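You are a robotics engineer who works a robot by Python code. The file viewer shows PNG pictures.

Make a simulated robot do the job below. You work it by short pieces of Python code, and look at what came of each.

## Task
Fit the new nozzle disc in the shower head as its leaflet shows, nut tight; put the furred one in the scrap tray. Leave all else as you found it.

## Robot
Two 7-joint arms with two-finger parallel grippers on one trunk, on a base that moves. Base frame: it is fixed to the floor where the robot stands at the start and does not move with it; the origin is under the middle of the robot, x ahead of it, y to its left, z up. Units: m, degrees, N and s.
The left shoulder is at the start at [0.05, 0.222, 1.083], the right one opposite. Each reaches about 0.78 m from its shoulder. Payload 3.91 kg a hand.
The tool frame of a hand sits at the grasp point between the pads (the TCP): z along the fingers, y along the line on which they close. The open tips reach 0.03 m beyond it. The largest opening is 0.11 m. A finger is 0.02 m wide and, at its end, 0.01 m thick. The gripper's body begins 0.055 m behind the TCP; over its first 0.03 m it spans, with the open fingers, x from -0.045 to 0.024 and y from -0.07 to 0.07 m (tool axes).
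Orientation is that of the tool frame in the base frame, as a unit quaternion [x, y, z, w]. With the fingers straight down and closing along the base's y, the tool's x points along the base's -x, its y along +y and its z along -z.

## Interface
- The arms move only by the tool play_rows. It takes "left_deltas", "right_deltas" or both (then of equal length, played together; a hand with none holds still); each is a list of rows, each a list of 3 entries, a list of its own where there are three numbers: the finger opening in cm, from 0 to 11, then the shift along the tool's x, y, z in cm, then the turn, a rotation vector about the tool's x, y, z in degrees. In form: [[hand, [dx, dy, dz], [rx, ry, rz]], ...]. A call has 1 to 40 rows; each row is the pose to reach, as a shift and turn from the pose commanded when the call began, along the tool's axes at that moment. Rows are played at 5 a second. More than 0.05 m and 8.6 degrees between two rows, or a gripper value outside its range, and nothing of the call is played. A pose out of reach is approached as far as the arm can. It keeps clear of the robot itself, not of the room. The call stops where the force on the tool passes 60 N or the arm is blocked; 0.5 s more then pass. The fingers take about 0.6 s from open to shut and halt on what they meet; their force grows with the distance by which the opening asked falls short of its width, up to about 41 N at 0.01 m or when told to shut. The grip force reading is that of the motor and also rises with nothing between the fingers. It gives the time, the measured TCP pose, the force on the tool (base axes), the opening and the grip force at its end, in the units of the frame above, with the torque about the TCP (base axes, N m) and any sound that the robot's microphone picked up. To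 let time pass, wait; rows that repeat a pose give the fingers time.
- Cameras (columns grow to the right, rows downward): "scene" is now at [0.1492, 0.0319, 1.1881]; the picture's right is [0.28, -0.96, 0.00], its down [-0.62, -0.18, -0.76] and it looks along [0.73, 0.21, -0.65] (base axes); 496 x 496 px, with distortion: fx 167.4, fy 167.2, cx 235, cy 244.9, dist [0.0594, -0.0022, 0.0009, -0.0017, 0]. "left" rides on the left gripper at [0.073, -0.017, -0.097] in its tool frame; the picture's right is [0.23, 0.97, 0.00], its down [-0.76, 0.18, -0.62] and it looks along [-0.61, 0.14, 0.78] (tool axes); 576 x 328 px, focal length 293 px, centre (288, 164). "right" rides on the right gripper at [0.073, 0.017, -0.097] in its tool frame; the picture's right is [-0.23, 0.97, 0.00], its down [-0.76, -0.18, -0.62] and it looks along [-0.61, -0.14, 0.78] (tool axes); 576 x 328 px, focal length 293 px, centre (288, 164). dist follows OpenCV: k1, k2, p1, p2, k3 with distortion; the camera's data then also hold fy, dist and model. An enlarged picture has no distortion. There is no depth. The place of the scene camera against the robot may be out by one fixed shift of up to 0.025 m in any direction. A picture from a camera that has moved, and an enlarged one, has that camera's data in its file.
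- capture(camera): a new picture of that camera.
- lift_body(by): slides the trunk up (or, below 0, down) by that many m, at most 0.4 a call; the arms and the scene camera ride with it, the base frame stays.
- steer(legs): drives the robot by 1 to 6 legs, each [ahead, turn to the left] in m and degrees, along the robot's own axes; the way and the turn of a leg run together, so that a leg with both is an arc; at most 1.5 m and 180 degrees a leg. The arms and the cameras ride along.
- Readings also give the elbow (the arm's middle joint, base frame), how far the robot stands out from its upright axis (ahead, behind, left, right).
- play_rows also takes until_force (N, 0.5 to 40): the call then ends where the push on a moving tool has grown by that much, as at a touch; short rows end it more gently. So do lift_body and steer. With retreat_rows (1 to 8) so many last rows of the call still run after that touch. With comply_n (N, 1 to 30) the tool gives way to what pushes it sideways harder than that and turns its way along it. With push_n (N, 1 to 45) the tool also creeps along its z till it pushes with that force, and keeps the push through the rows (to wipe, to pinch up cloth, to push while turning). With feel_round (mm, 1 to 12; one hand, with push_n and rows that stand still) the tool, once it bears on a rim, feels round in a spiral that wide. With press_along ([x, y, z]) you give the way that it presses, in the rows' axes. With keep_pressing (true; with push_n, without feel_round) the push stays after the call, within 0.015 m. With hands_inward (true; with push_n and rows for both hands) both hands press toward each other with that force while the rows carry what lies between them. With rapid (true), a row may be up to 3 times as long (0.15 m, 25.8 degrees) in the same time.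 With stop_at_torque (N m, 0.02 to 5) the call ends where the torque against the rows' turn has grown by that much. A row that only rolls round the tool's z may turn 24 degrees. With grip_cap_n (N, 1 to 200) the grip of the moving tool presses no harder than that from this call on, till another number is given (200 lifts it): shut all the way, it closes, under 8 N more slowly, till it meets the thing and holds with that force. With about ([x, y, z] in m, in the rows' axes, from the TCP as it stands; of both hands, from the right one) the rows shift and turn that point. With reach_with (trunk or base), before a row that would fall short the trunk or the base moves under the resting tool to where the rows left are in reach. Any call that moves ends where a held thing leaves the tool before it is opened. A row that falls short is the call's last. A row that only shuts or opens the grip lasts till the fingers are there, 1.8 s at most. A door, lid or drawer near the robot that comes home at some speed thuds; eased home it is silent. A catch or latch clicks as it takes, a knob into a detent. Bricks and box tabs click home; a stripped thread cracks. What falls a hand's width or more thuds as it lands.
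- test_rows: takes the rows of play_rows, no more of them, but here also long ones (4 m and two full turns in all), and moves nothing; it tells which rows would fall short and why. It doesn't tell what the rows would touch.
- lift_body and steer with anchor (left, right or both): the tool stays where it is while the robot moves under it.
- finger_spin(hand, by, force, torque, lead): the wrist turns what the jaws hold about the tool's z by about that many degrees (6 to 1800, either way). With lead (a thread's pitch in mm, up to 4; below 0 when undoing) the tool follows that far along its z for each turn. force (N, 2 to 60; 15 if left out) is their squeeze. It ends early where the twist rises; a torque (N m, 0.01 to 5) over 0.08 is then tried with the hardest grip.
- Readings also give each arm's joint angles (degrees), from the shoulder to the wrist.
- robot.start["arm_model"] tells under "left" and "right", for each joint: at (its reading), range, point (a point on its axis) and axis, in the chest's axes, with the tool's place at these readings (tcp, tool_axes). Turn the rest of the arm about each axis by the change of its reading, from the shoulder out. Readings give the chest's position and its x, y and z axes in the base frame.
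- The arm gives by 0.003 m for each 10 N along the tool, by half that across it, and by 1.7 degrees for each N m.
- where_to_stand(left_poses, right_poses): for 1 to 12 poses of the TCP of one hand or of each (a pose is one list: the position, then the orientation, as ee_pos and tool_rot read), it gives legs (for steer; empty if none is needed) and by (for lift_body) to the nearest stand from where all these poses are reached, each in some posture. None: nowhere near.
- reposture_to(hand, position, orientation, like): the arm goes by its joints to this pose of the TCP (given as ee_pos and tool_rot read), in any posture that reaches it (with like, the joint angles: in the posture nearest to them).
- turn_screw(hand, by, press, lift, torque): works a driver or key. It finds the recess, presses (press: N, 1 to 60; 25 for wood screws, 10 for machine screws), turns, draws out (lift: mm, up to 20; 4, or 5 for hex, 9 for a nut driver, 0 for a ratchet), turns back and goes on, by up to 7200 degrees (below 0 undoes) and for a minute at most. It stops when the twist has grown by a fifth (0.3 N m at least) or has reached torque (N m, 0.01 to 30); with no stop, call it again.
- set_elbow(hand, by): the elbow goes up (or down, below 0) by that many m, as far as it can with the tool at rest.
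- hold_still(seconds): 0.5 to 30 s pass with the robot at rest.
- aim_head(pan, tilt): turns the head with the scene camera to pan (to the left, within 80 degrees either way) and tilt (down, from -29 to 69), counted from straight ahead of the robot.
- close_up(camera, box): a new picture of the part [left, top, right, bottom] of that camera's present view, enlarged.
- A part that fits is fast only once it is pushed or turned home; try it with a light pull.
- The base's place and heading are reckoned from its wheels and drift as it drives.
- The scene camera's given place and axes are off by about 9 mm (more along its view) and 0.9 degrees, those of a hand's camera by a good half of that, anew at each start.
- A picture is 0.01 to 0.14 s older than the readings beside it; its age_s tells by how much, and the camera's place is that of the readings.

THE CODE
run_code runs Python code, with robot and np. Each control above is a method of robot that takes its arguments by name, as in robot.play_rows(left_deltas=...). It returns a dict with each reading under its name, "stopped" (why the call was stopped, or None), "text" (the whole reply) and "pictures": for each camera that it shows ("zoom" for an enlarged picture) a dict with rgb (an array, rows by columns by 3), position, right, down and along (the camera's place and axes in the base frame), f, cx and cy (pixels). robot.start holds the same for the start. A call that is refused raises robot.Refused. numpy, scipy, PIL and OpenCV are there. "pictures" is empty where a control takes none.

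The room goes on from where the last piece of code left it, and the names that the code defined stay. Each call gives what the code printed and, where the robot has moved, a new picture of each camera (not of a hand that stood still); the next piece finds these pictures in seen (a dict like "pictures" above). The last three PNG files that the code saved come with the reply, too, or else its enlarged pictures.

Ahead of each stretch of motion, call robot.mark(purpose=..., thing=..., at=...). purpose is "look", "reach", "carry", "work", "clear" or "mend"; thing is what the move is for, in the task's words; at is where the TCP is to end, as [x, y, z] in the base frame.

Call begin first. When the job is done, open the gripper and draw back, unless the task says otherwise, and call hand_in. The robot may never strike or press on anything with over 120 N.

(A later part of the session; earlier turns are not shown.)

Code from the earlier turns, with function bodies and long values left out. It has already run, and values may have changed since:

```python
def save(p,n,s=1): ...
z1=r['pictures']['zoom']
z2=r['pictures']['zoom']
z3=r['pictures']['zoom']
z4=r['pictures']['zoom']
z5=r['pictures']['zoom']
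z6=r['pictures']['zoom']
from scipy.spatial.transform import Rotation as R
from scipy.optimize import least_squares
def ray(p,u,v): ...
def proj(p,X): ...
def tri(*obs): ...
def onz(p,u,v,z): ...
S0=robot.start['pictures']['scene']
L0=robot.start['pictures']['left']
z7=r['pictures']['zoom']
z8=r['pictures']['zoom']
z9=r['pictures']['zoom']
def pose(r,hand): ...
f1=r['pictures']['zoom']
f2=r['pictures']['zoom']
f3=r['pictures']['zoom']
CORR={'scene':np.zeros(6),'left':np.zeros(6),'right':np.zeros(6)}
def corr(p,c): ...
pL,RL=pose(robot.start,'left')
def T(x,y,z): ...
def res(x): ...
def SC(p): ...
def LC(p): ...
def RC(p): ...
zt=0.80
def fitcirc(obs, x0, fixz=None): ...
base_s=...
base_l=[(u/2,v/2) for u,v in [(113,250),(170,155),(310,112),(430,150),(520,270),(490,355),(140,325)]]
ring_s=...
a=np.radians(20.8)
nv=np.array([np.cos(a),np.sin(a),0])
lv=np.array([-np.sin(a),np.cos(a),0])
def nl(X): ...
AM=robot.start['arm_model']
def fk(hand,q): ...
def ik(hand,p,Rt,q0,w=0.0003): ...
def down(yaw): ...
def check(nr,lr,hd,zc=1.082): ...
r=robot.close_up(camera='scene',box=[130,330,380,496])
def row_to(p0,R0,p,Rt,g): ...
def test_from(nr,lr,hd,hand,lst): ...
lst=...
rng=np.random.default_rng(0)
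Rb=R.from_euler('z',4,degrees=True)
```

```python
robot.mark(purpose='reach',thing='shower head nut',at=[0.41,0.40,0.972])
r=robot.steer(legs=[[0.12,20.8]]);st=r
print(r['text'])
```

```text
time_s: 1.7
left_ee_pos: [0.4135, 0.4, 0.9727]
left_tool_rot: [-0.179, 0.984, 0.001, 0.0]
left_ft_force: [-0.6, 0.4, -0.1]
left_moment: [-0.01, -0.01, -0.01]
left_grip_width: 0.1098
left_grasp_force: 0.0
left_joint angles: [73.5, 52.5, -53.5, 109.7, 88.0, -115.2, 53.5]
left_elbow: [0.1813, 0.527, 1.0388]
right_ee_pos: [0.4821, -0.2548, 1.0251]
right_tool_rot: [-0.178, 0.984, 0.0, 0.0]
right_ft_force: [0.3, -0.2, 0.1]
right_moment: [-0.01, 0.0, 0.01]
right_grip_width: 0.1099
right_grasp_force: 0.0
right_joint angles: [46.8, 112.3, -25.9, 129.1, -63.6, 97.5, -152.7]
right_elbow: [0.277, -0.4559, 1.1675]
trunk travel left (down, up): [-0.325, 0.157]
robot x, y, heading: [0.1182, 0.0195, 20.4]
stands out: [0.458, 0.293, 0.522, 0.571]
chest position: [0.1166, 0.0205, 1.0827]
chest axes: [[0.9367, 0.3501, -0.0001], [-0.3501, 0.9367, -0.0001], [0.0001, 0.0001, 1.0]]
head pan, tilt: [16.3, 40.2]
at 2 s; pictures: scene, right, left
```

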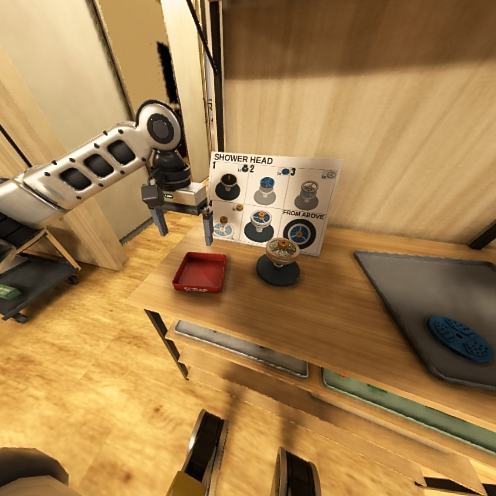

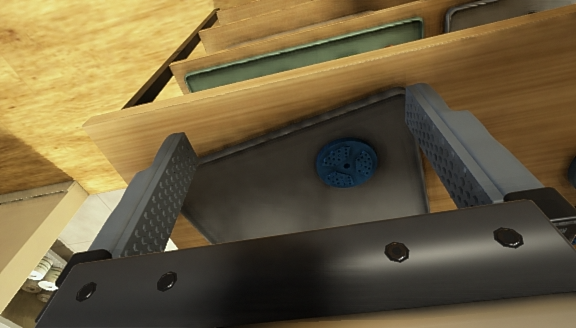

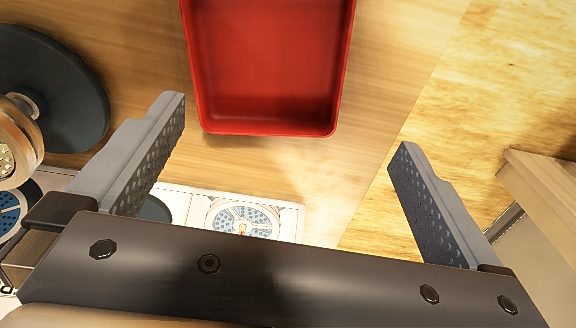

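```python
def cu(cam,box,name=None,s=2):
    p=robot.close_up(camera=cam,box=[float(b) for b in box])['pictures']['zoom']
    if name: save(p,name,s)
    return p
S1,L1,R1=seen['scene'],seen['left'],seen['right']
a1=cu('scene',[200,140,350,290],'a1.png')
a2=cu('scene',[205,160,290,245],'a2.png')
a3=cu('scene',[250,232,310,292],'a3.png')
```

```text
at 2 s; pictures: a1.png, a2.png, a3.png
```

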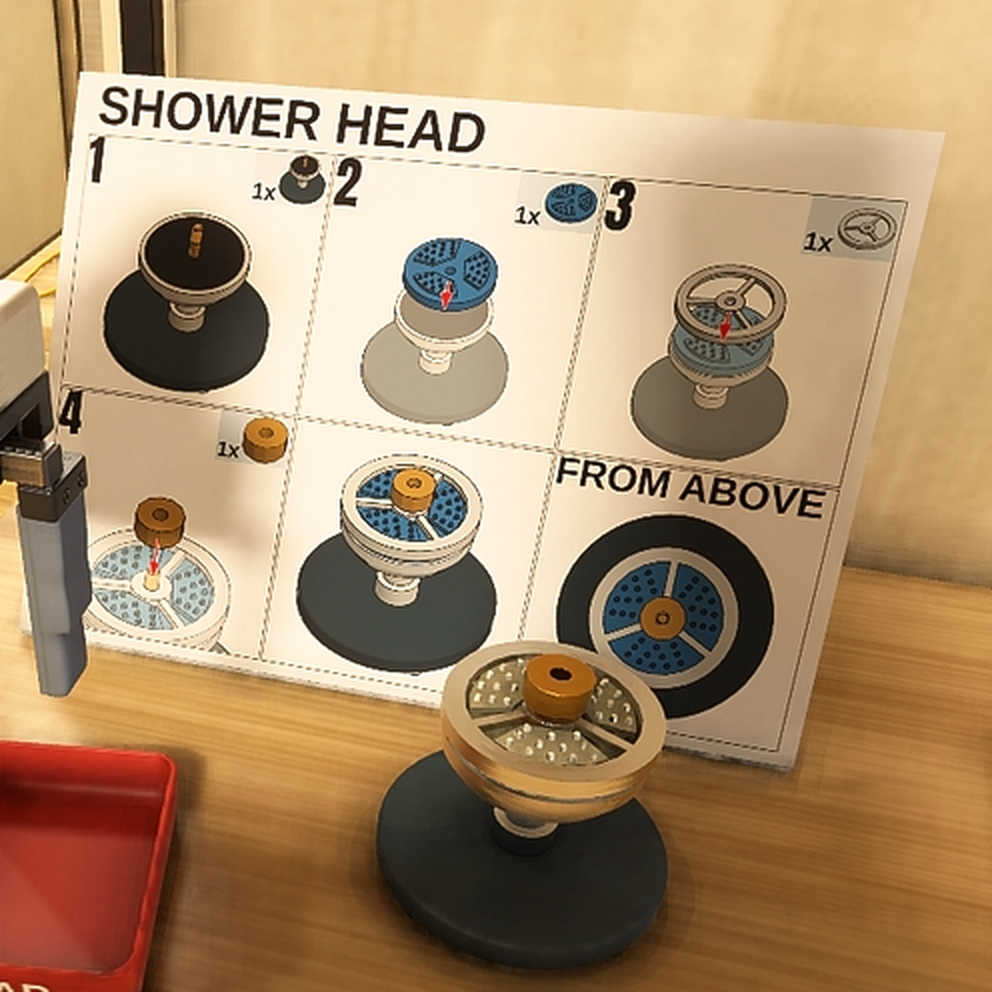

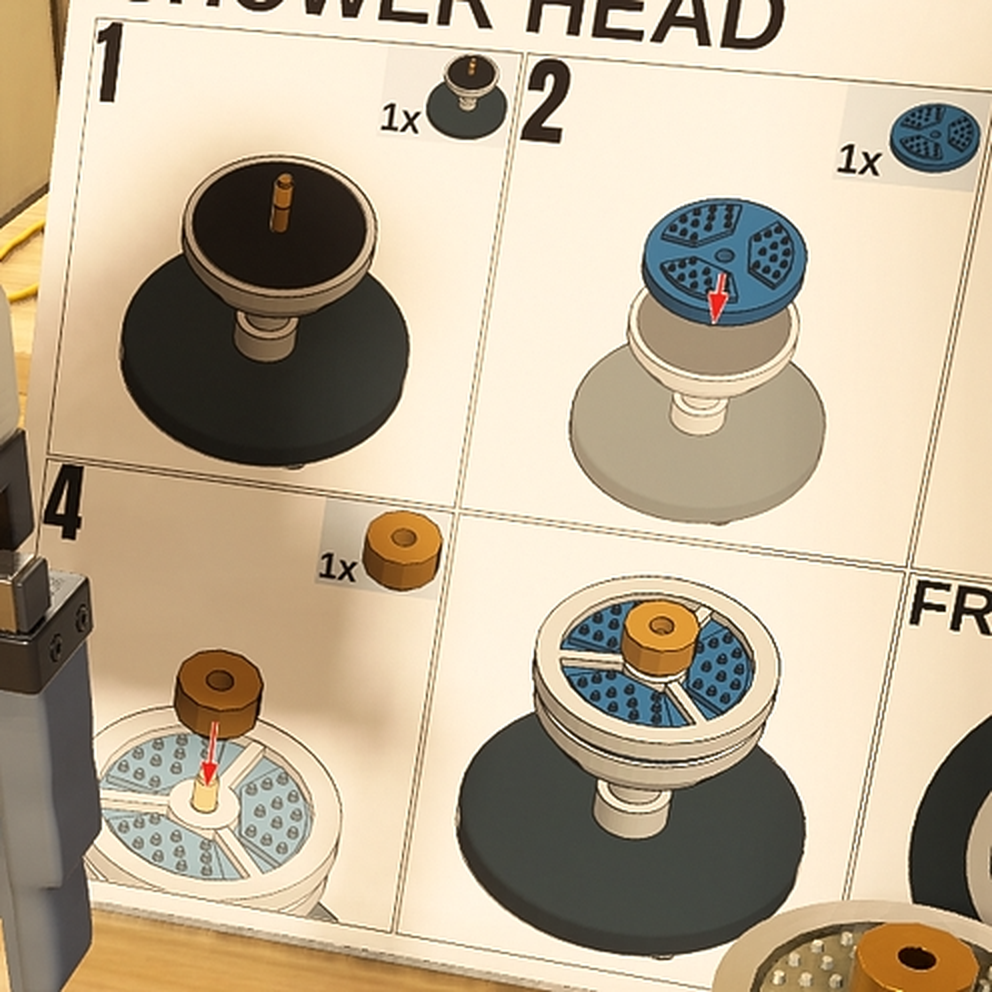

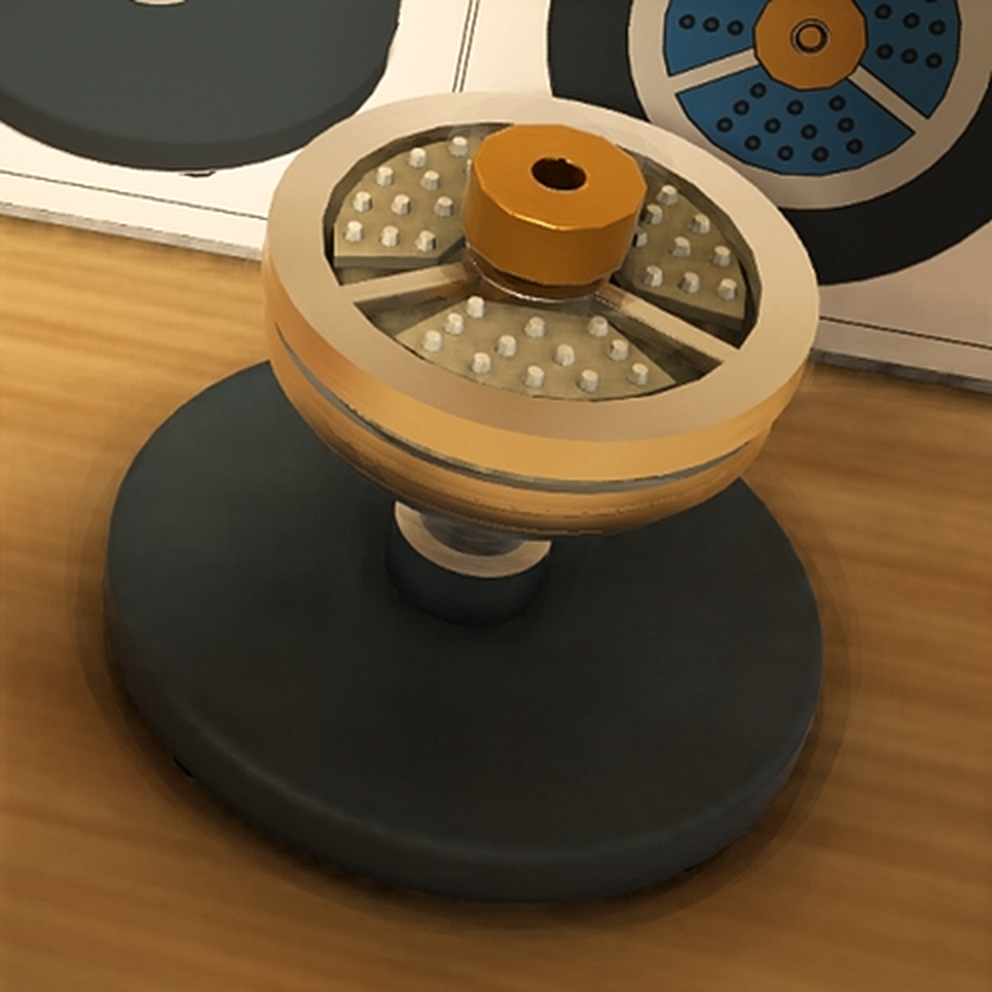

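```python
a4=cu('left',[0,20,320,260],'a4.png')
a5=cu('right',[290,75,450,215],'a5.png')
a6=cu('scene',[415,300,496,385],'a6.png')
```

```text
at 2 s; pictures: a4.png, a5.png, a6.png
```

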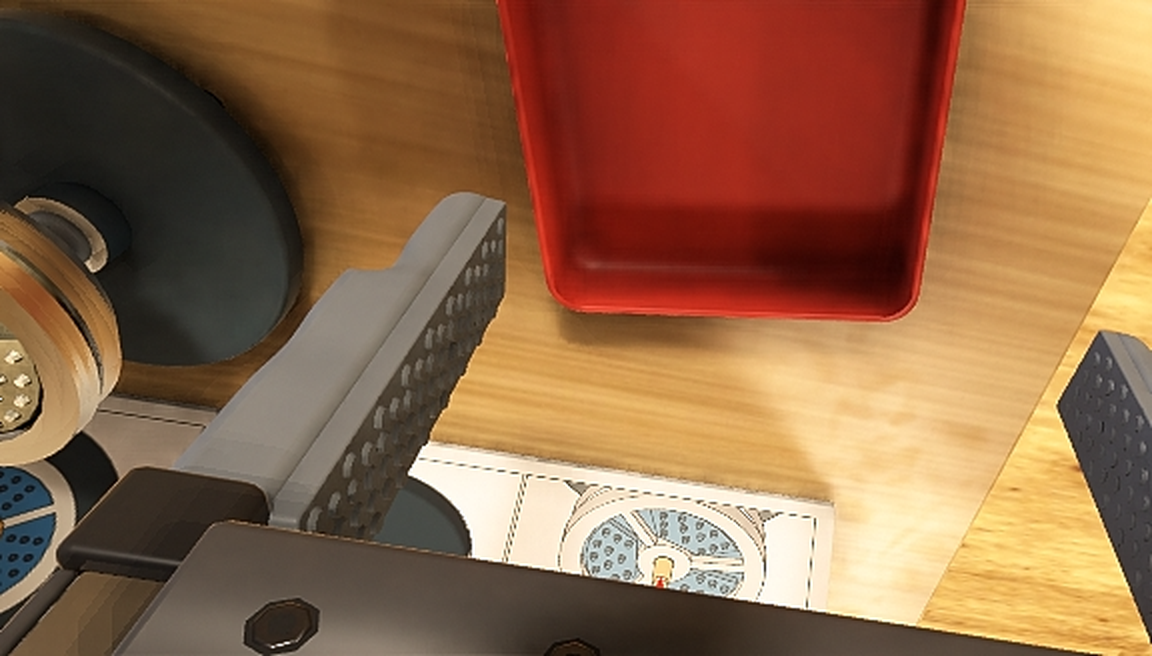

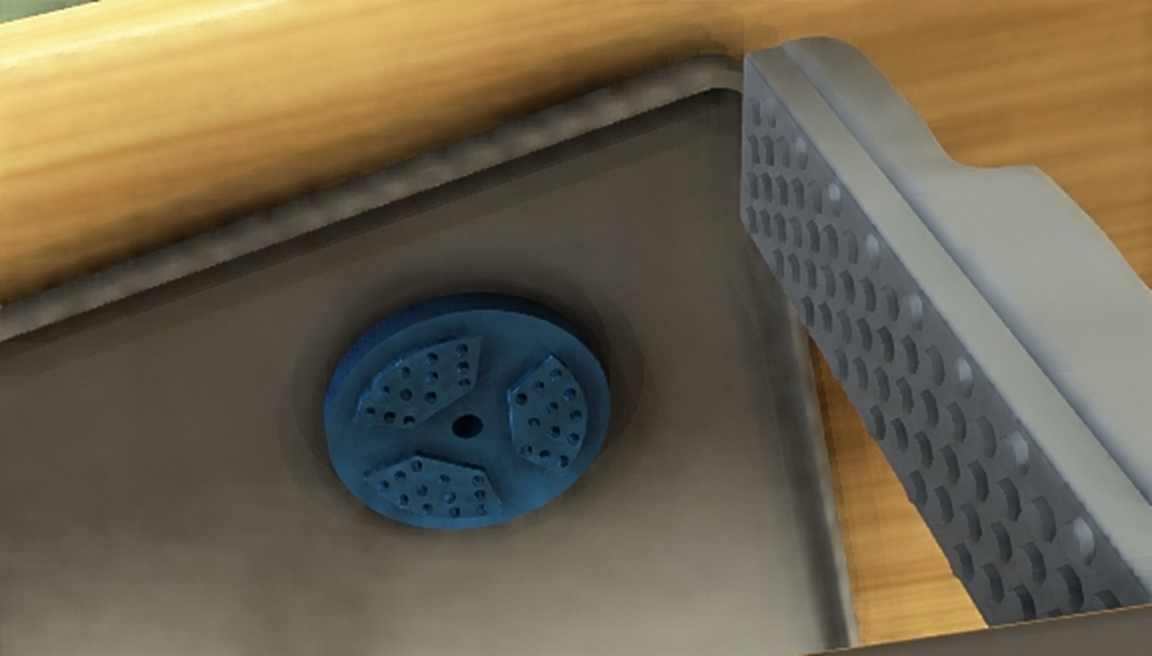

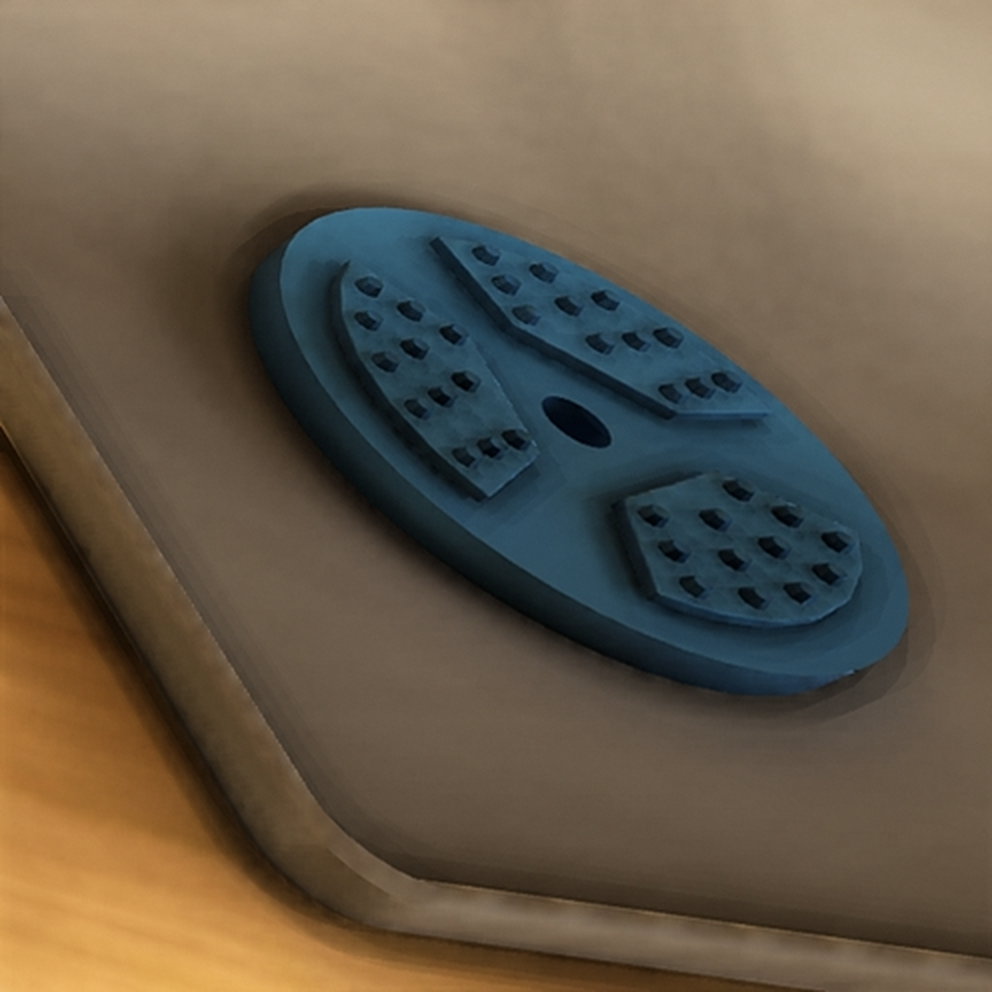

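```python
a7=cu('scene',[145,205,240,300],'a7.png')
a8=cu('right',[115,115,255,195],'a8.png')
a9=cu('right',[350,70,490,150],'a9.png')
```

```text
at 2 s; pictures: a7.png, a8.png, a9.png
```

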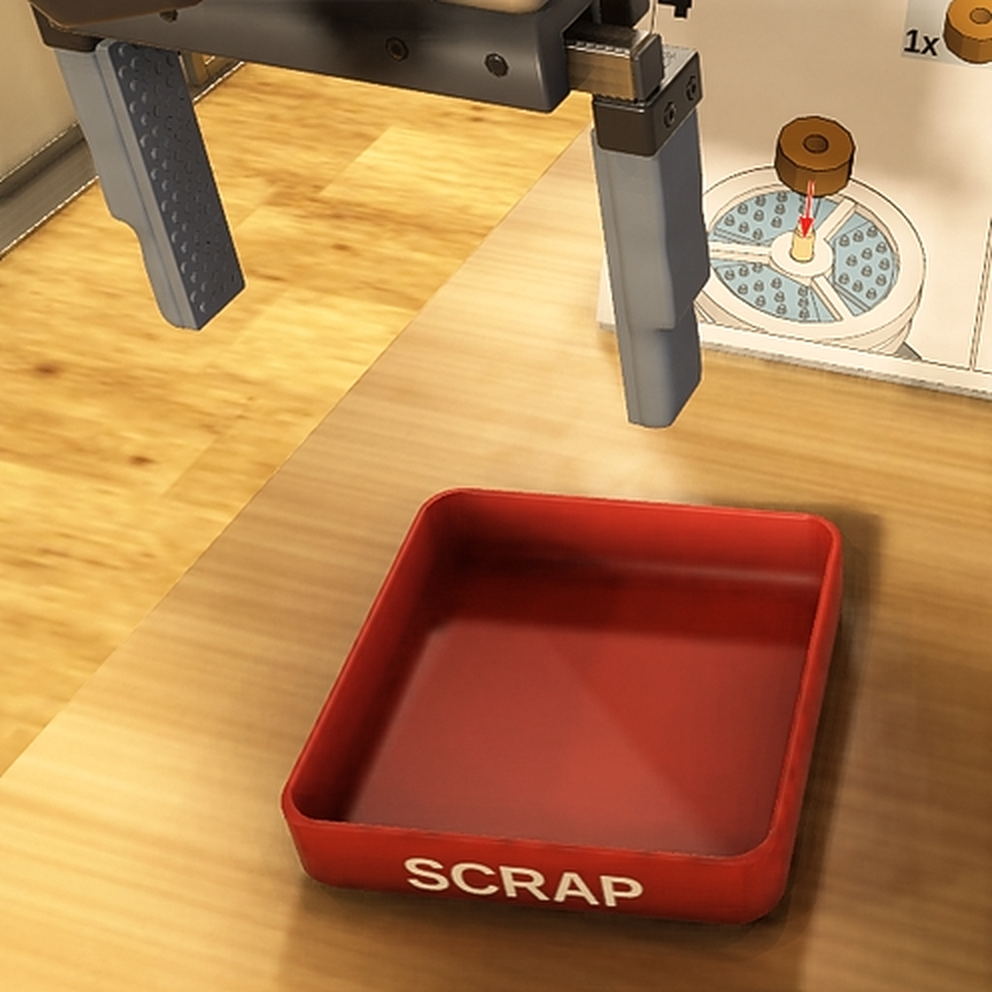

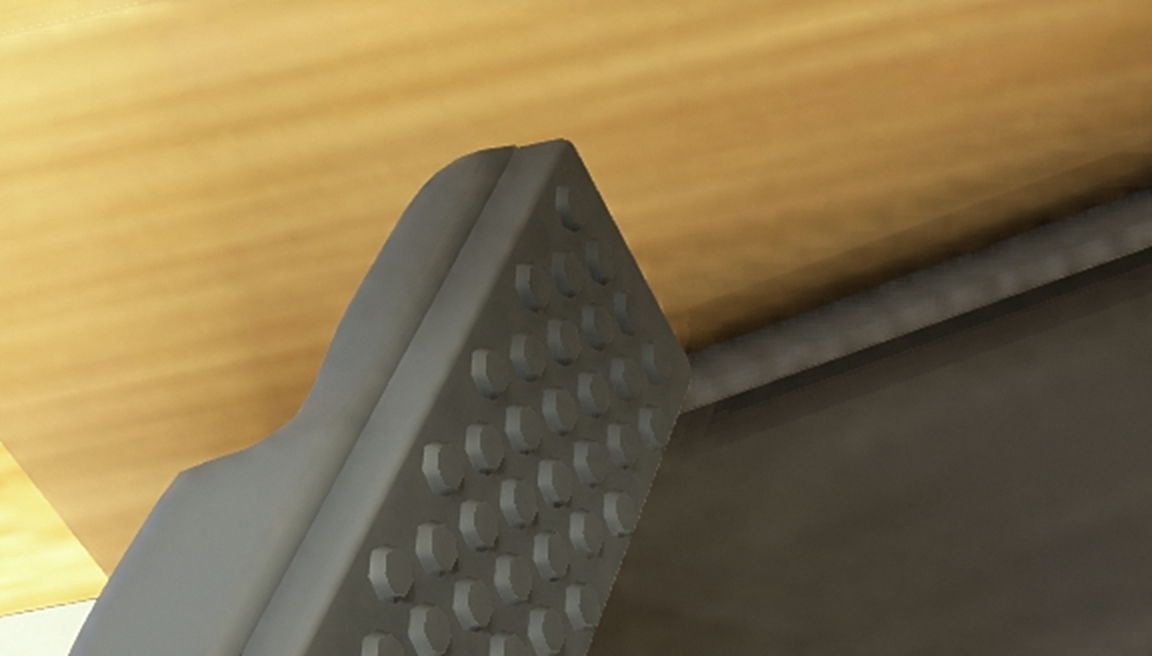

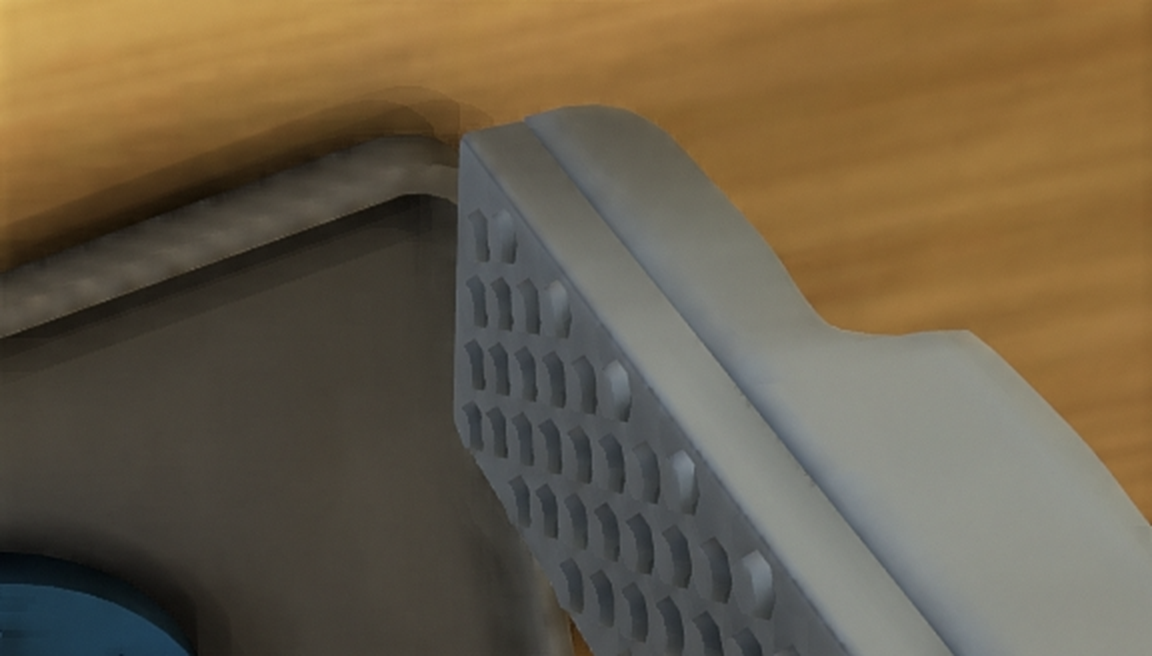

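```python
def tag(p,cam,stand=1):
    p['cam']=cam;p['stand']=stand;return p
for p in (z1,z2,z3,z4,z5,z7,z9,f3,S0):tag(p,'scene',0)
for p in (z6,z8,f1,f2,L0):tag(p,'left',0)
for p in (a1,a2,a3,a6,a7,S1):tag(p,'scene')
for p in (a4,L1):tag(p,'left')
for p in (a5,a8,a9,R1):tag(p,'right')
pL1,RL1=pose(st,'left');pR1,RR1=pose(st,'right')
G=0.0549
# tool-fixed points: (pic,u,v (2x), (p,R), (sx,y))
KN=[(f1,618,157,(pL,RL),(1,-G)),(f1,615,436,(pL,RL),(-1,-G)),(f2,434,129,(pL,RL),(1,G)),(f2,301,362,(pL,RL),(-1,G)),
(z5,277,848,(pL,RL),(1,G)),(z5,342,780,(pL,RL),(-1,G)),(z5,862,972,(pL,RL),(1,-G)),
(a7,199,330,(pL1,RL1),(1,G)),(a7,245,284,(pL1,RL1),(-1,G)),(a7,628,423,(pL1,RL1),(1,-G)),
(a8,568,138,(pR1,RR1),(1,-G)),(a8,691,366,(pR1,RR1),(-1,-G)),(a9,461,137,(pR1,RR1),(1,G)),(a9,455,423,(pR1,RR1),(-1,G))]
PT={'nut':[(z9,471,221),(a3,559,174)],
'lf4':[(z5,338,628),(z6,1013,500),(a7,802,250),(a4,663,569)],
'lfA':[(z9,711,116),(a3,810,37),(z4,721,882),(a1,662,617)],
'lfTR':[(z1,890,60),(a1,945,132)],'lf3':[(z4,702,317),(a1,729,300)],'lf2':[(z4,214,322),(a2,724,256)],
'lfx':[(z5,588,729),(z6,802,425),(a7,974,369),(a4,526,475)],
'disc':[(z3,486,490),(a5,467,426),(a6,577,421)],
'P':[(z7,560,555),(z8,545,178),(a7,628,887)],'S':[(z7,328,603),(z8,762,104),(a7,428,874)],
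'tNL':[(z7,146,566),(z8,948,97),(a7,290,810)],'tNR':[(z7,706,482),(z8,430,247),(a7,762,848)],
'tFR':[(z7,703,183),(z8,492,585),(a7,829,523),(a4,564,306)],'tFL':[(z7,232,247),(z8,900,492),(a7,440,496),(a4,905,312)],
'cornerL':[(f3,49,583),(S1,127*2,299*2)],'cornerR':[(f3,952,532),(R1,82*2,124*2)]}
CI={'ring':[(z9,[(737,305),(700,230),(600,190),(380,187),(280,225),(300,424),(480,455),(620,428),(700,378)]),
 (a3,[(268,220),(330,125),(480,91),(650,122),(770,200),(820,310),(760,410),(600,442),(440,408),(320,330)])],
'base':[(z9,[(834,690),(800,590),(700,520),(260,535)]),(z6,[(490,355),(140,325)]),(a3,[(110,530),(170,410),(260,365),(790,545),(820,630)]),(a4,[(170,366),(240,352)])],
'collar':[(z9,[(410,610),(486,653),(562,608),(440,643),(535,642)]),(z6,[(268,297),(314,278),(360,310)]),(a3,[(396,515),(430,560),(490,577),(550,550)]),(a4,[(30,197),(80,215),(107,255)])],
'disc':[(a5,[(329,430),(400,326),(500,310),(580,345),(607,410),(560,495),(450,529),(360,495)]),(a6,[(281,265),(370,208),(560,252),(760,390),(890,550),(900,635),(800,671),(600,607),(400,460)])]}
def unpack(x):
    return {'scene':x[0:6],'left':x[6:12],'right':x[12:18]},x[18:21],x[21:23]
def cam_of(p,c,odo):
    q=corr(p,c[p['cam']])
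    if p['stand']==0:
        Rz=R.from_euler('z',odo[2]);q['position']=Rz.apply(q['position'])+[odo[0],odo[1],0]
        for k in('right','down','along'):q[k]=Rz.apply(q[k])
    return q
def BA(verbose=True,x0=None):
    pn=list(PT);cn=list(CI)
    def res(x,lab=None):
        c,odo,(w,dz)=unpack(x);P=dict(zip(pn,x[23:23+3*len(pn)].reshape(-1,3)));Cc=dict(zip(cn,x[23+3*len(pn):].reshape(-1,4)));o=[]
        cache={}
        def cm(p):
            if id(p) not in cache:cache[id(p)]=cam_of(p,c,odo)
            return cache[id(p)]
        def add(n,v):
            v=np.ravel(v);o.extend(v)
            if lab is not None:lab.append((n,np.round(v,1)))
        def sig(p): return max(0.0008,1.0/p['f'])
        for p,u,v,(pp,Rr),(sx,y) in KN:
            X=pp+Rr.apply([sx*w,y,0.03+dz]);add('kn',(proj(corr(p,c[p['cam']]),X)[0]-[u/2,v/2])/p['f']/0.002)
        for n in pn:
            for p,u,v in PT[n]:add(n,(proj(cm(p),P[n])[0]-[u/2,v/2])/p['f']/sig(p))
        for n in cn:
            cx,cy,z,rr=Cc[n]
            for p,pts in CI[n]:
                q=cm(p);add('c'+n,[(np.hypot(*(onz(q,u/2,v/2,z)[:2]-[cx,cy]))-rr)/0.0006 for u,v in pts])
        add('prior',np.r_[x[:3]/0.018,x[3:6]/0.009,x[6:9]/0.003,x[9:12]/0.005,x[12:15]/0.003,x[15:18]/0.005,odo/[0.004,0.004,0.008],(w-0.01)/0.001,dz/0.002])
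        zs=np.array([P[k][2] for k in('tNL','tNR','tFR','tFL')]);add('flat',(zs-zs.mean())/0.001)
        add('tab',(P['cornerL'][2]-P['cornerR'][2])/0.003)
        for k in cn:
            if k!='disc':add('ax',(Cc[k][:2]-P['nut'][:2])/0.0003)
        add('dc',(Cc['disc'][:3]-P['disc'])/0.0003)
        return np.array(o)
    z3_=np.zeros(3)
    P0=[tri(*[(cam_of(p,CORR,z3_),u/2,v/2) for p,u,v in PT[n]])[0] for n in pn]
    C0=[CINIT[n] for n in cn]
    s=least_squares(res,np.r_[CORR['scene'],CORR['left'],CORR['right'],0,0,0,0.01,0,np.ravel(P0),np.ravel(C0)],loss='soft_l1',f_scale=2,x_scale=0.001,max_nfev=60)
    c,odo,wd=unpack(s.x);sd=np.sqrt(np.diag(np.linalg.inv(s.jac.T@s.jac)))
    P=dict(zip(pn,s.x[23:23+3*len(pn)].reshape(-1,3)));Cc=dict(zip(cn,s.x[23+3*len(pn):].reshape(-1,4)))
    print('cost',s.cost,len(s.fun),c,odo,wd)
    for i,n in enumerate(pn):print(n,P[n],'nl',nl(P[n]),'sd',sd[23+3*i:26+3*i])
    for n in cn:print('circ',n,Cc[n])
    lab=[];res(s.x,lab)
    for n,v in lab:
        if np.abs(v).max()>2.5:print('big',n,v)
    for k in c:CORR[k]=c[k].copy()
    return P,Cc
CINIT={'ring':[0.585,0.22,0.89,0.045],'base':[0.585,0.22,0.813,0.063],'collar':[0.585,0.22,0.83,0.014],'disc':[0.635,-0.148,0.81,0.04]}
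P,Cc=BA()
```

```text
cost 190.32511057698105 223 {'scene': array([-0.0154,  0.0033, -0.0139,  0.0037, -0.0067, -0.0187]), 'left': array([-0.0026, -0.0046, -0.0036,  0.0007, -0.0029,  0.0001]), 'right': array([-0.003 , -0.0023, -0.0029, -0.004 , -0.0004, -0.0042])} [-0.0046 -0.0023 -0.0027] [0.0094 0.0003]
nut [0.588  0.2183 0.9069] nl [ 0.6272 -0.0048  0.9069] sd [0.0015 0.0007 0.002 ]
lf4 [0.6152 0.4646 0.8319] nl [0.7401 0.2158 0.8319] sd [0.003  0.0023 0.0029]
lfA [0.7259 0.217  0.856 ] nl [ 0.7556 -0.0549  0.856 ] sd [0.0053 0.0016 0.0037]
lfTR [0.8704 0.1933 1.0604] nl [ 0.8823 -0.1284  1.0604] sd [0.0194 0.0034 0.0043]
lf3 [0.819  0.2528 0.9836] nl [ 0.8554 -0.0545  0.9836] sd [0.0152 0.0045 0.0052]
lf2 [0.759  0.3781 0.9866] nl [0.8438 0.0839 0.9866] sd [0.0126 0.0066 0.0048]
lfx [0.6262 0.3957 0.8041] nl [0.7259 0.1476 0.8041] sd [0.0025 0.0015 0.0027]
disc [ 0.6419 -0.1563  0.815 ] nl [ 0.5446 -0.3741  0.815 ] sd [0.0016 0.0011 0.0023]
P [0.3879 0.3269 0.8185] nl [0.4787 0.1679 0.8185] sd [0.0009 0.001  0.0027]
S [0.3599 0.3708 0.817 ] nl [0.4681 0.2188 0.817 ] sd [0.0007 0.0012 0.0026]
tNL [0.3477 0.4064 0.8277] nl [0.4693 0.2564 0.8277] sd [0.0007 0.0014 0.0027]
tNR [0.4129 0.3033 0.8258] nl [0.4937 0.1369 0.8258] sd [0.0013 0.0011 0.0025]
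tFR [0.5189 0.3699 0.8221] nl [0.6164 0.1615 0.8221] sd [0.0018 0.0012 0.0026]
tFL [0.4516 0.4729 0.825 ] nl [0.5901 0.2817 0.825 ] sd [0.0013 0.0017 0.0025]
cornerL [0.2539 0.4735 0.8023] nl [0.4055 0.3525 0.8023] sd [0.0022 0.0072 0.0067]
cornerR [ 0.6302 -0.4996  0.8031] nl [ 0.4117 -0.6909  0.8031] sd [0.0051 0.0056 0.0064]
circ ring [0.5879 0.2182 0.8902 0.0452]
circ base [0.5881 0.2182 0.8095 0.0653]
circ collar [0.5881 0.2182 0.8255 0.0144]
circ disc [ 0.642  -0.1563  0.8151  0.0402]
big kn [-0.5  4.3]
big kn [-2.   2.8]
big kn [ 1.8 -3.7]
big kn [ 1.8 -3.1]
big kn [ 0.1 -4.2]
big lf4 [ 0.6 -4.5]
big disc [ 3.6 -1.3]
big tNL [-0.9  4.7]
big tNR [-3.2  0.4]
big tNR [-1.6  7. ]
big tFR [2.2 2.8]
big tFR [-1.9 -4.8]
big tFL [ 0.  -4.3]
big cring [-0.3  2.8  0.2 -0.   0.1  0.1 -0.4 -0.9 -1.7]
big cbase [-7.1  1.8]
big ccollar [ 5.   5.8 -1.3]
big ccollar [-2.   1.   3.2]
big flat [ 2.6  0.6 -3.1 -0.2]
at 2 s; pictures: none, as the robot has not moved
```

```python
for r_,p in ((robot.start,S0),(st,S1),(st,a3),(st,a7)):
    A=np.array(r_['chest axes']);print(A@(p['position']-np.array(r_['chest position'])),A@p['along'],A@p['right'])
for r_,p in ((robot.start,L0),(st,L1),(st,a4)):
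    pp,Rr=pose(r_,'left');print(Rr.inv().apply(p['position']-pp),Rr.inv().apply(p['along']),Rr.inv().apply(p['right']))
def zoom2raw(z,raw,u,v):
    o,d=ray(z,u/2,v/2);return proj(raw,o+d)[0]
print(zoom2raw(z5,S0,277,848),zoom2raw(a7,S1,199,330),zoom2raw(z5,S0,862,972),zoom2raw(a7,S1,628,423))
```

```text
[0.148  0.033  0.1059] [ 0.7329  0.2145 -0.6457] [ 0.281  -0.9597  0.    ]
[0.1487 0.0327 0.1053] [ 0.7328  0.2146 -0.6457] [ 0.281  -0.9597 -0.    ]
[0.1487 0.0327 0.1053] [ 0.7328  0.2146 -0.6457] [ 0.281  -0.9597 -0.    ]
[0.1487 0.0327 0.1053] [ 0.7328  0.2146 -0.6457] [ 0.281  -0.9597 -0.    ]
[ 0.0731 -0.0178 -0.0958] [-0.6057  0.143   0.7827] [0.2301 0.9731 0.0002]
[ 0.0729 -0.0156 -0.0948] [-0.6081  0.1394  0.7815] [0.2258 0.9741 0.0019]
[ 0.0729 -0.0156 -0.0948] [-0.6081  0.1394  0.7815] [0.2258 0.9741 0.0019]
[164.8337 234.8442] [164.1512 236.4725] [206.5409 243.5977] [205.8814 245.4146]
at 2 s; pictures: none, as the robot has not moved
```

```python
CMD={}
def sync(r,hand,g=None):
    p,Rr=pose(r,hand);CMD[hand]=[p,Rr,g if g is not None else CMD[hand][2]]
sync(st,'left',11);sync(st,'right',11)
def curve(hand,wps,blend=0.04):
    p0,R0,g0=CMD[hand];W=[(p0,R0,g0)]
    for p,o,g in wps:
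        W.append((np.array(p,float),W[-1][1] if o is None else (o if isinstance(o,R) else down(o)),W[-1][2] if g is None else g))
    V=np.array([np.r_[p,(Rr*R0.inv()).as_rotvec(),g] for p,Rr,g in W])
    pts=[V[0]]
    for i in range(1,len(V)-1):
        la=np.linalg.norm(V[i,:3]-V[i-1,:3]);lb=np.linalg.norm(V[i+1,:3]-V[i,:3])
        A=V[i]+(V[i-1]-V[i])*min(0.5,blend/max(la,1e-6));B=V[i]+(V[i+1]-V[i])*min(0.5,blend/max(lb,1e-6))
        for t in np.linspace(0,1,15):pts.append((1-t)**2*A+2*t*(1-t)*V[i]+t*t*B)
    pts.append(V[-1]);pts=np.array(pts);d=np.diff(pts,axis=0)
    s=np.r_[0,np.cumsum(np.maximum(np.maximum(np.linalg.norm(d[:,:3],axis=1),np.linalg.norm(d[:,3:6],axis=1)*0.28),1e-7))]
    return pts,s
def ease(t,a=0.3):
    v=1/(1-a);return np.where(t<a,v*t*t/(2*a),np.where(t>1-a,1-v*(1-t)**2/(2*a),v*(t-a/2)))
def nrows(hand,wps,step=0.036,blend=0.04): return max(2,int(np.ceil(curve(hand,wps,blend)[1][-1]/step/0.7)))
def mkrows(hand,wps,n,blend=0.04,lin=False):
    pts,s=curve(hand,wps,blend);p0,R0,g0=CMD[hand];t=np.arange(1,n+1)/n;ss=(t if lin else ease(t))*s[-1]
    Q=np.array([np.interp(ss,s,pts[:,k]) for k in range(7)]).T
    rows=[row_to(p0,R0,q[:3],R.from_rotvec(q[3:6])*R0,np.clip(q[6],0,11)) for q in Q]
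    return rows,[Q[-1,:3],R.from_rotvec(Q[-1,3:6])*R0,Q[-1,6]]
def brief(r,hands=('left','right')):
    print('t',r['time_s'],'stopped:',r['stopped'])
    for h in hands:
        p,Rr=pose(r,h);e=(Rr*R.from_quat([0,1,0,0]).inv()).as_euler('xyz',degrees=True)
        print(h,p,'rpy',np.round(e,2),'cmd',CMD[h][0],'F',r[h+'_ft_force'],'M',r[h+'_moment'],'w',r[h+'_grip_width'],'gf',r[h+'_grasp_force'],'q',r[h+'_joint angles'])
    known=('time_s','left_','right_','trunk','robot x','stands','chest','head pan')
    for l in r['text'].split('\n'):
        if not l.startswith(known):print('  >',l)
    print('  base',r['robot x, y, heading'],'chest',r['chest position'])
LOG=[]
def go(left=None,right=None,step=0.036,n=None,blend=0.04,test=False,lin=False,hold=0,**kw):
    hs={h:w for h,w in(('left',left),('right',right)) if w}
    n=n or max(nrows(h,w,step,blend) for h,w in hs.items())
    args={};ends={}
    for h,w in hs.items():
        rows,ends[h]=mkrows(h,w,n,blend,lin);args[h+'_deltas']=rows+[rows[-1]]*hold
    if test:
        t=robot.test_rows(**args)['text'];print(n,t);return t
    r=robot.play_rows(**args,**kw)
    for h in hs:
        if r['stopped'] or 'push_n' in kw or 'comply_n' in kw:sync(r,h,ends[h][2])
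        else:CMD[h]=ends[h]
    LOG.append(r);brief(r,list(hs));return r
NUT=np.array([0.588,0.218,0.907]);YAW=20.6
w=[([0.56,0.247,0.985],YAW,6.0),([NUT[0],NUT[1],0.958],YAW,5.0)]
if 'every row' in go(left=w,test=True):
    robot.mark(purpose='reach',thing='nut',at=[NUT[0],NUT[1],0.958])
    r2=go(left=w)
    b1=tag(cu('left',[200,70,380,200],'b1.png'),'left');b2=tag(cu('scene',[250,205,320,275],'b2.png'),'scene')
```

```text
11 every row is in reach
t 4.6 stopped: None
left [0.5871 0.2172 0.9566] rpy [-0.2   0.15 20.62] cmd [0.588 0.218 0.958] F [1.6, -0.5, -0.3] M [0.03, -0.04, -0.01] w 0.05 gf 0.0 q [93.0, 9.5, -81.2, 68.2, 89.4, -99.7, 59.1]
  > left joints allow a turn about the tool's z of: [230.0, -110.0]
  base [0.1187, 0.0196, 20.4] chest [0.1159, 0.0208, 1.0796]
at 5 s; pictures: scene, left, b1.png, b2.png
```

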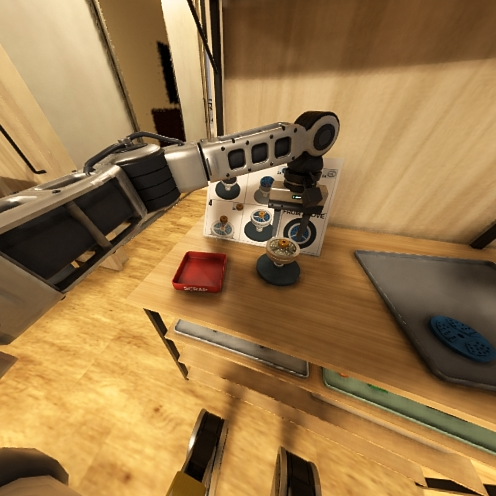

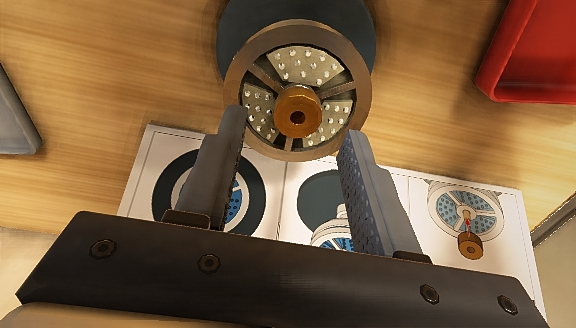

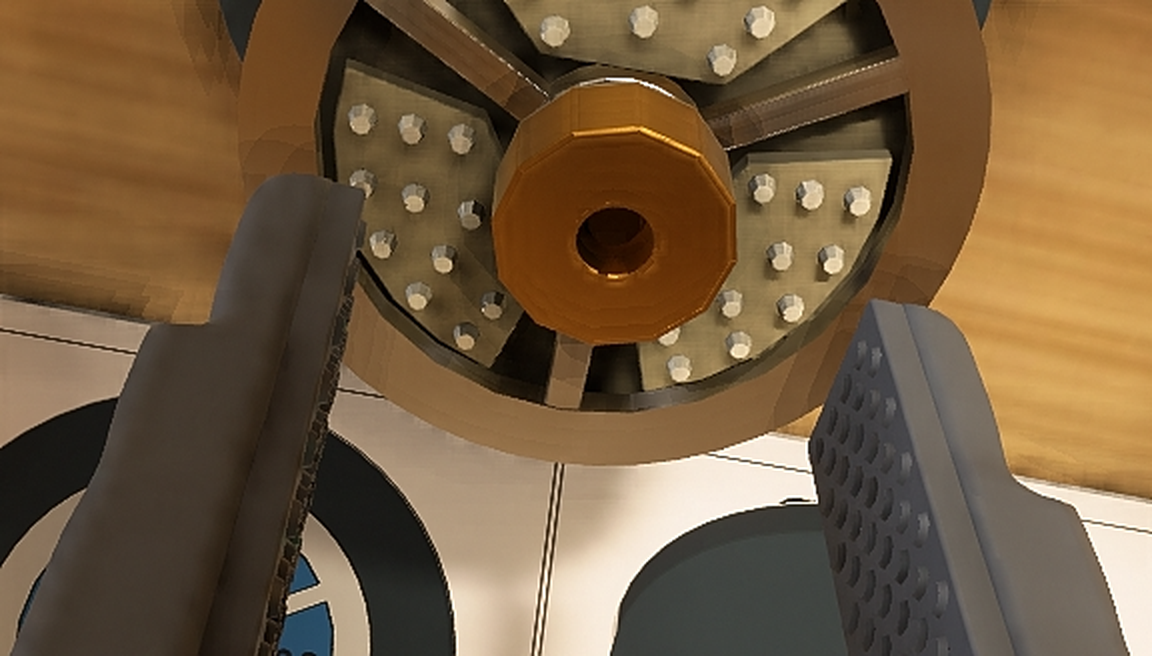

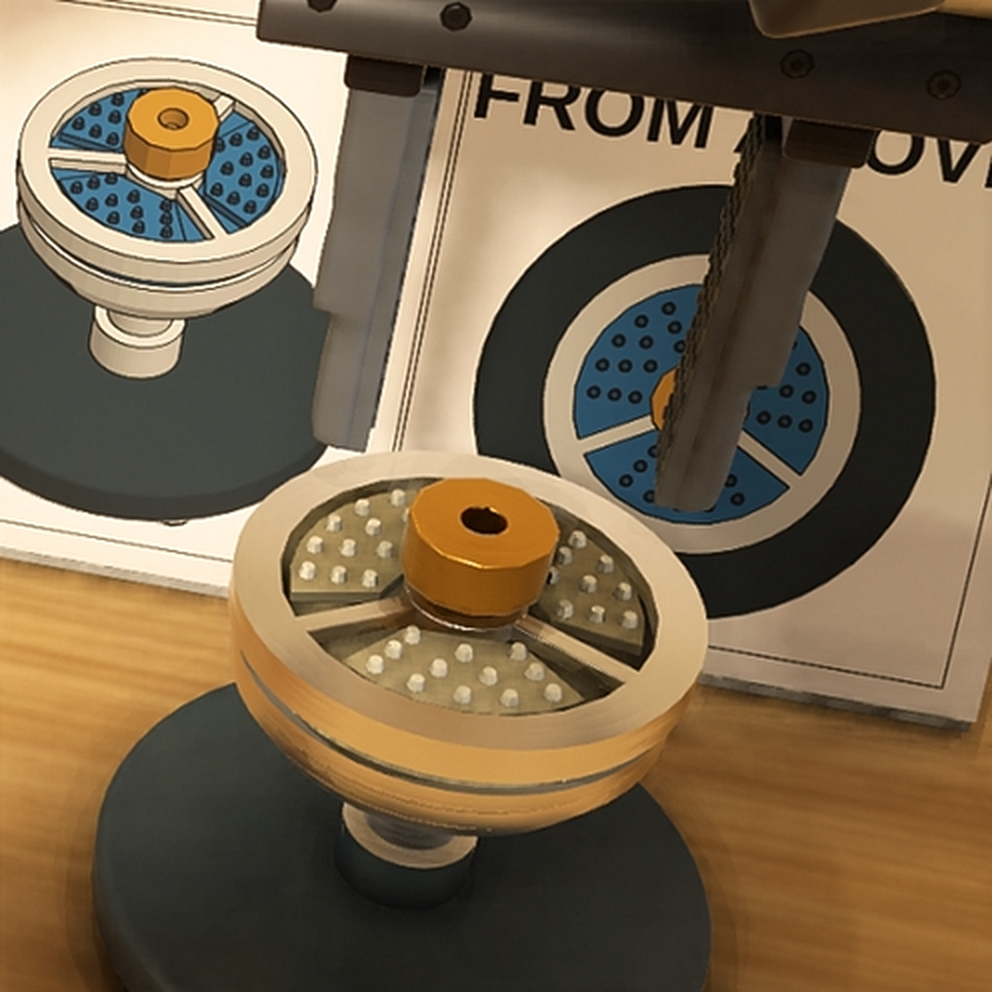

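```python
def ortho(B):
    U,_,Vt=np.linalg.svd(B);return U@Vt
MOUNT={'left':(np.array([0.073,-0.0168,-0.0958]),ortho(np.c_[[0.2282,0.9736,0],[-0.7621,0.1788,-0.6223],[-0.6070,0.1418,0.7820]])),
       'right':(np.array([0.073,0.0168,-0.0958]),ortho(np.c_[[-0.2282,0.9736,0],[-0.7621,-0.1788,-0.6223],[-0.6070,-0.1418,0.7820]]))}
STOP={}   # (cam,stop)->(pos,Rmat,stand)
def reg(p,cam,stop,r,stand=1):
    p['cam']=cam;p['stop']=stop
    if cam=='scene':STOP.setdefault((cam,stop),(np.array(p['position']),ortho(np.c_[p['right'],p['down'],p['along']]),stand))
    else:regtool(cam,stop,r,stand,p)
    return p
def regtool(cam,stop,r,stand=1,p=None):
    pp,Rr=pose(r,cam)
    if p is not None:
        R2=R.from_matrix(ortho(np.c_[p['right'],p['down'],p['along']])@MOUNT[cam][1].T);p2=np.array(p['position'])-R2.apply(MOUNT[cam][0])
        Rr=R.from_rotvec((R2*Rr.inv()).as_rotvec()/2)*Rr;pp=(pp+p2)/2
        STOP[(cam,stop)]=(pp,Rr.as_matrix(),stand)
    else:STOP.setdefault((cam,stop),(pp,Rr.as_matrix(),stand))
for p in (z1,z2,z3,z4,z5,z7,z9,f3,S0):reg(p,'scene',0,robot.start,0)
for p in (z6,z8,f1,f2,L0):reg(p,'left',0,robot.start,0)
for p in (a1,a2,a3,a6,a7,S1):reg(p,'scene',1,st)
for p in (a4,L1):reg(p,'left',1,st)
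for p in (a5,a8,a9,R1):reg(p,'right',1,st)
L2=seen['left'];b3=cu('left',[120,0,560,280],'b3.png')
for p in (b1,L2,b3):reg(p,'left',2,r2)
reg(b2,'scene',2,r2)
save(L2,'L2.png',2)
```

```text
at 5 s; pictures: b3.png, L2.png
```

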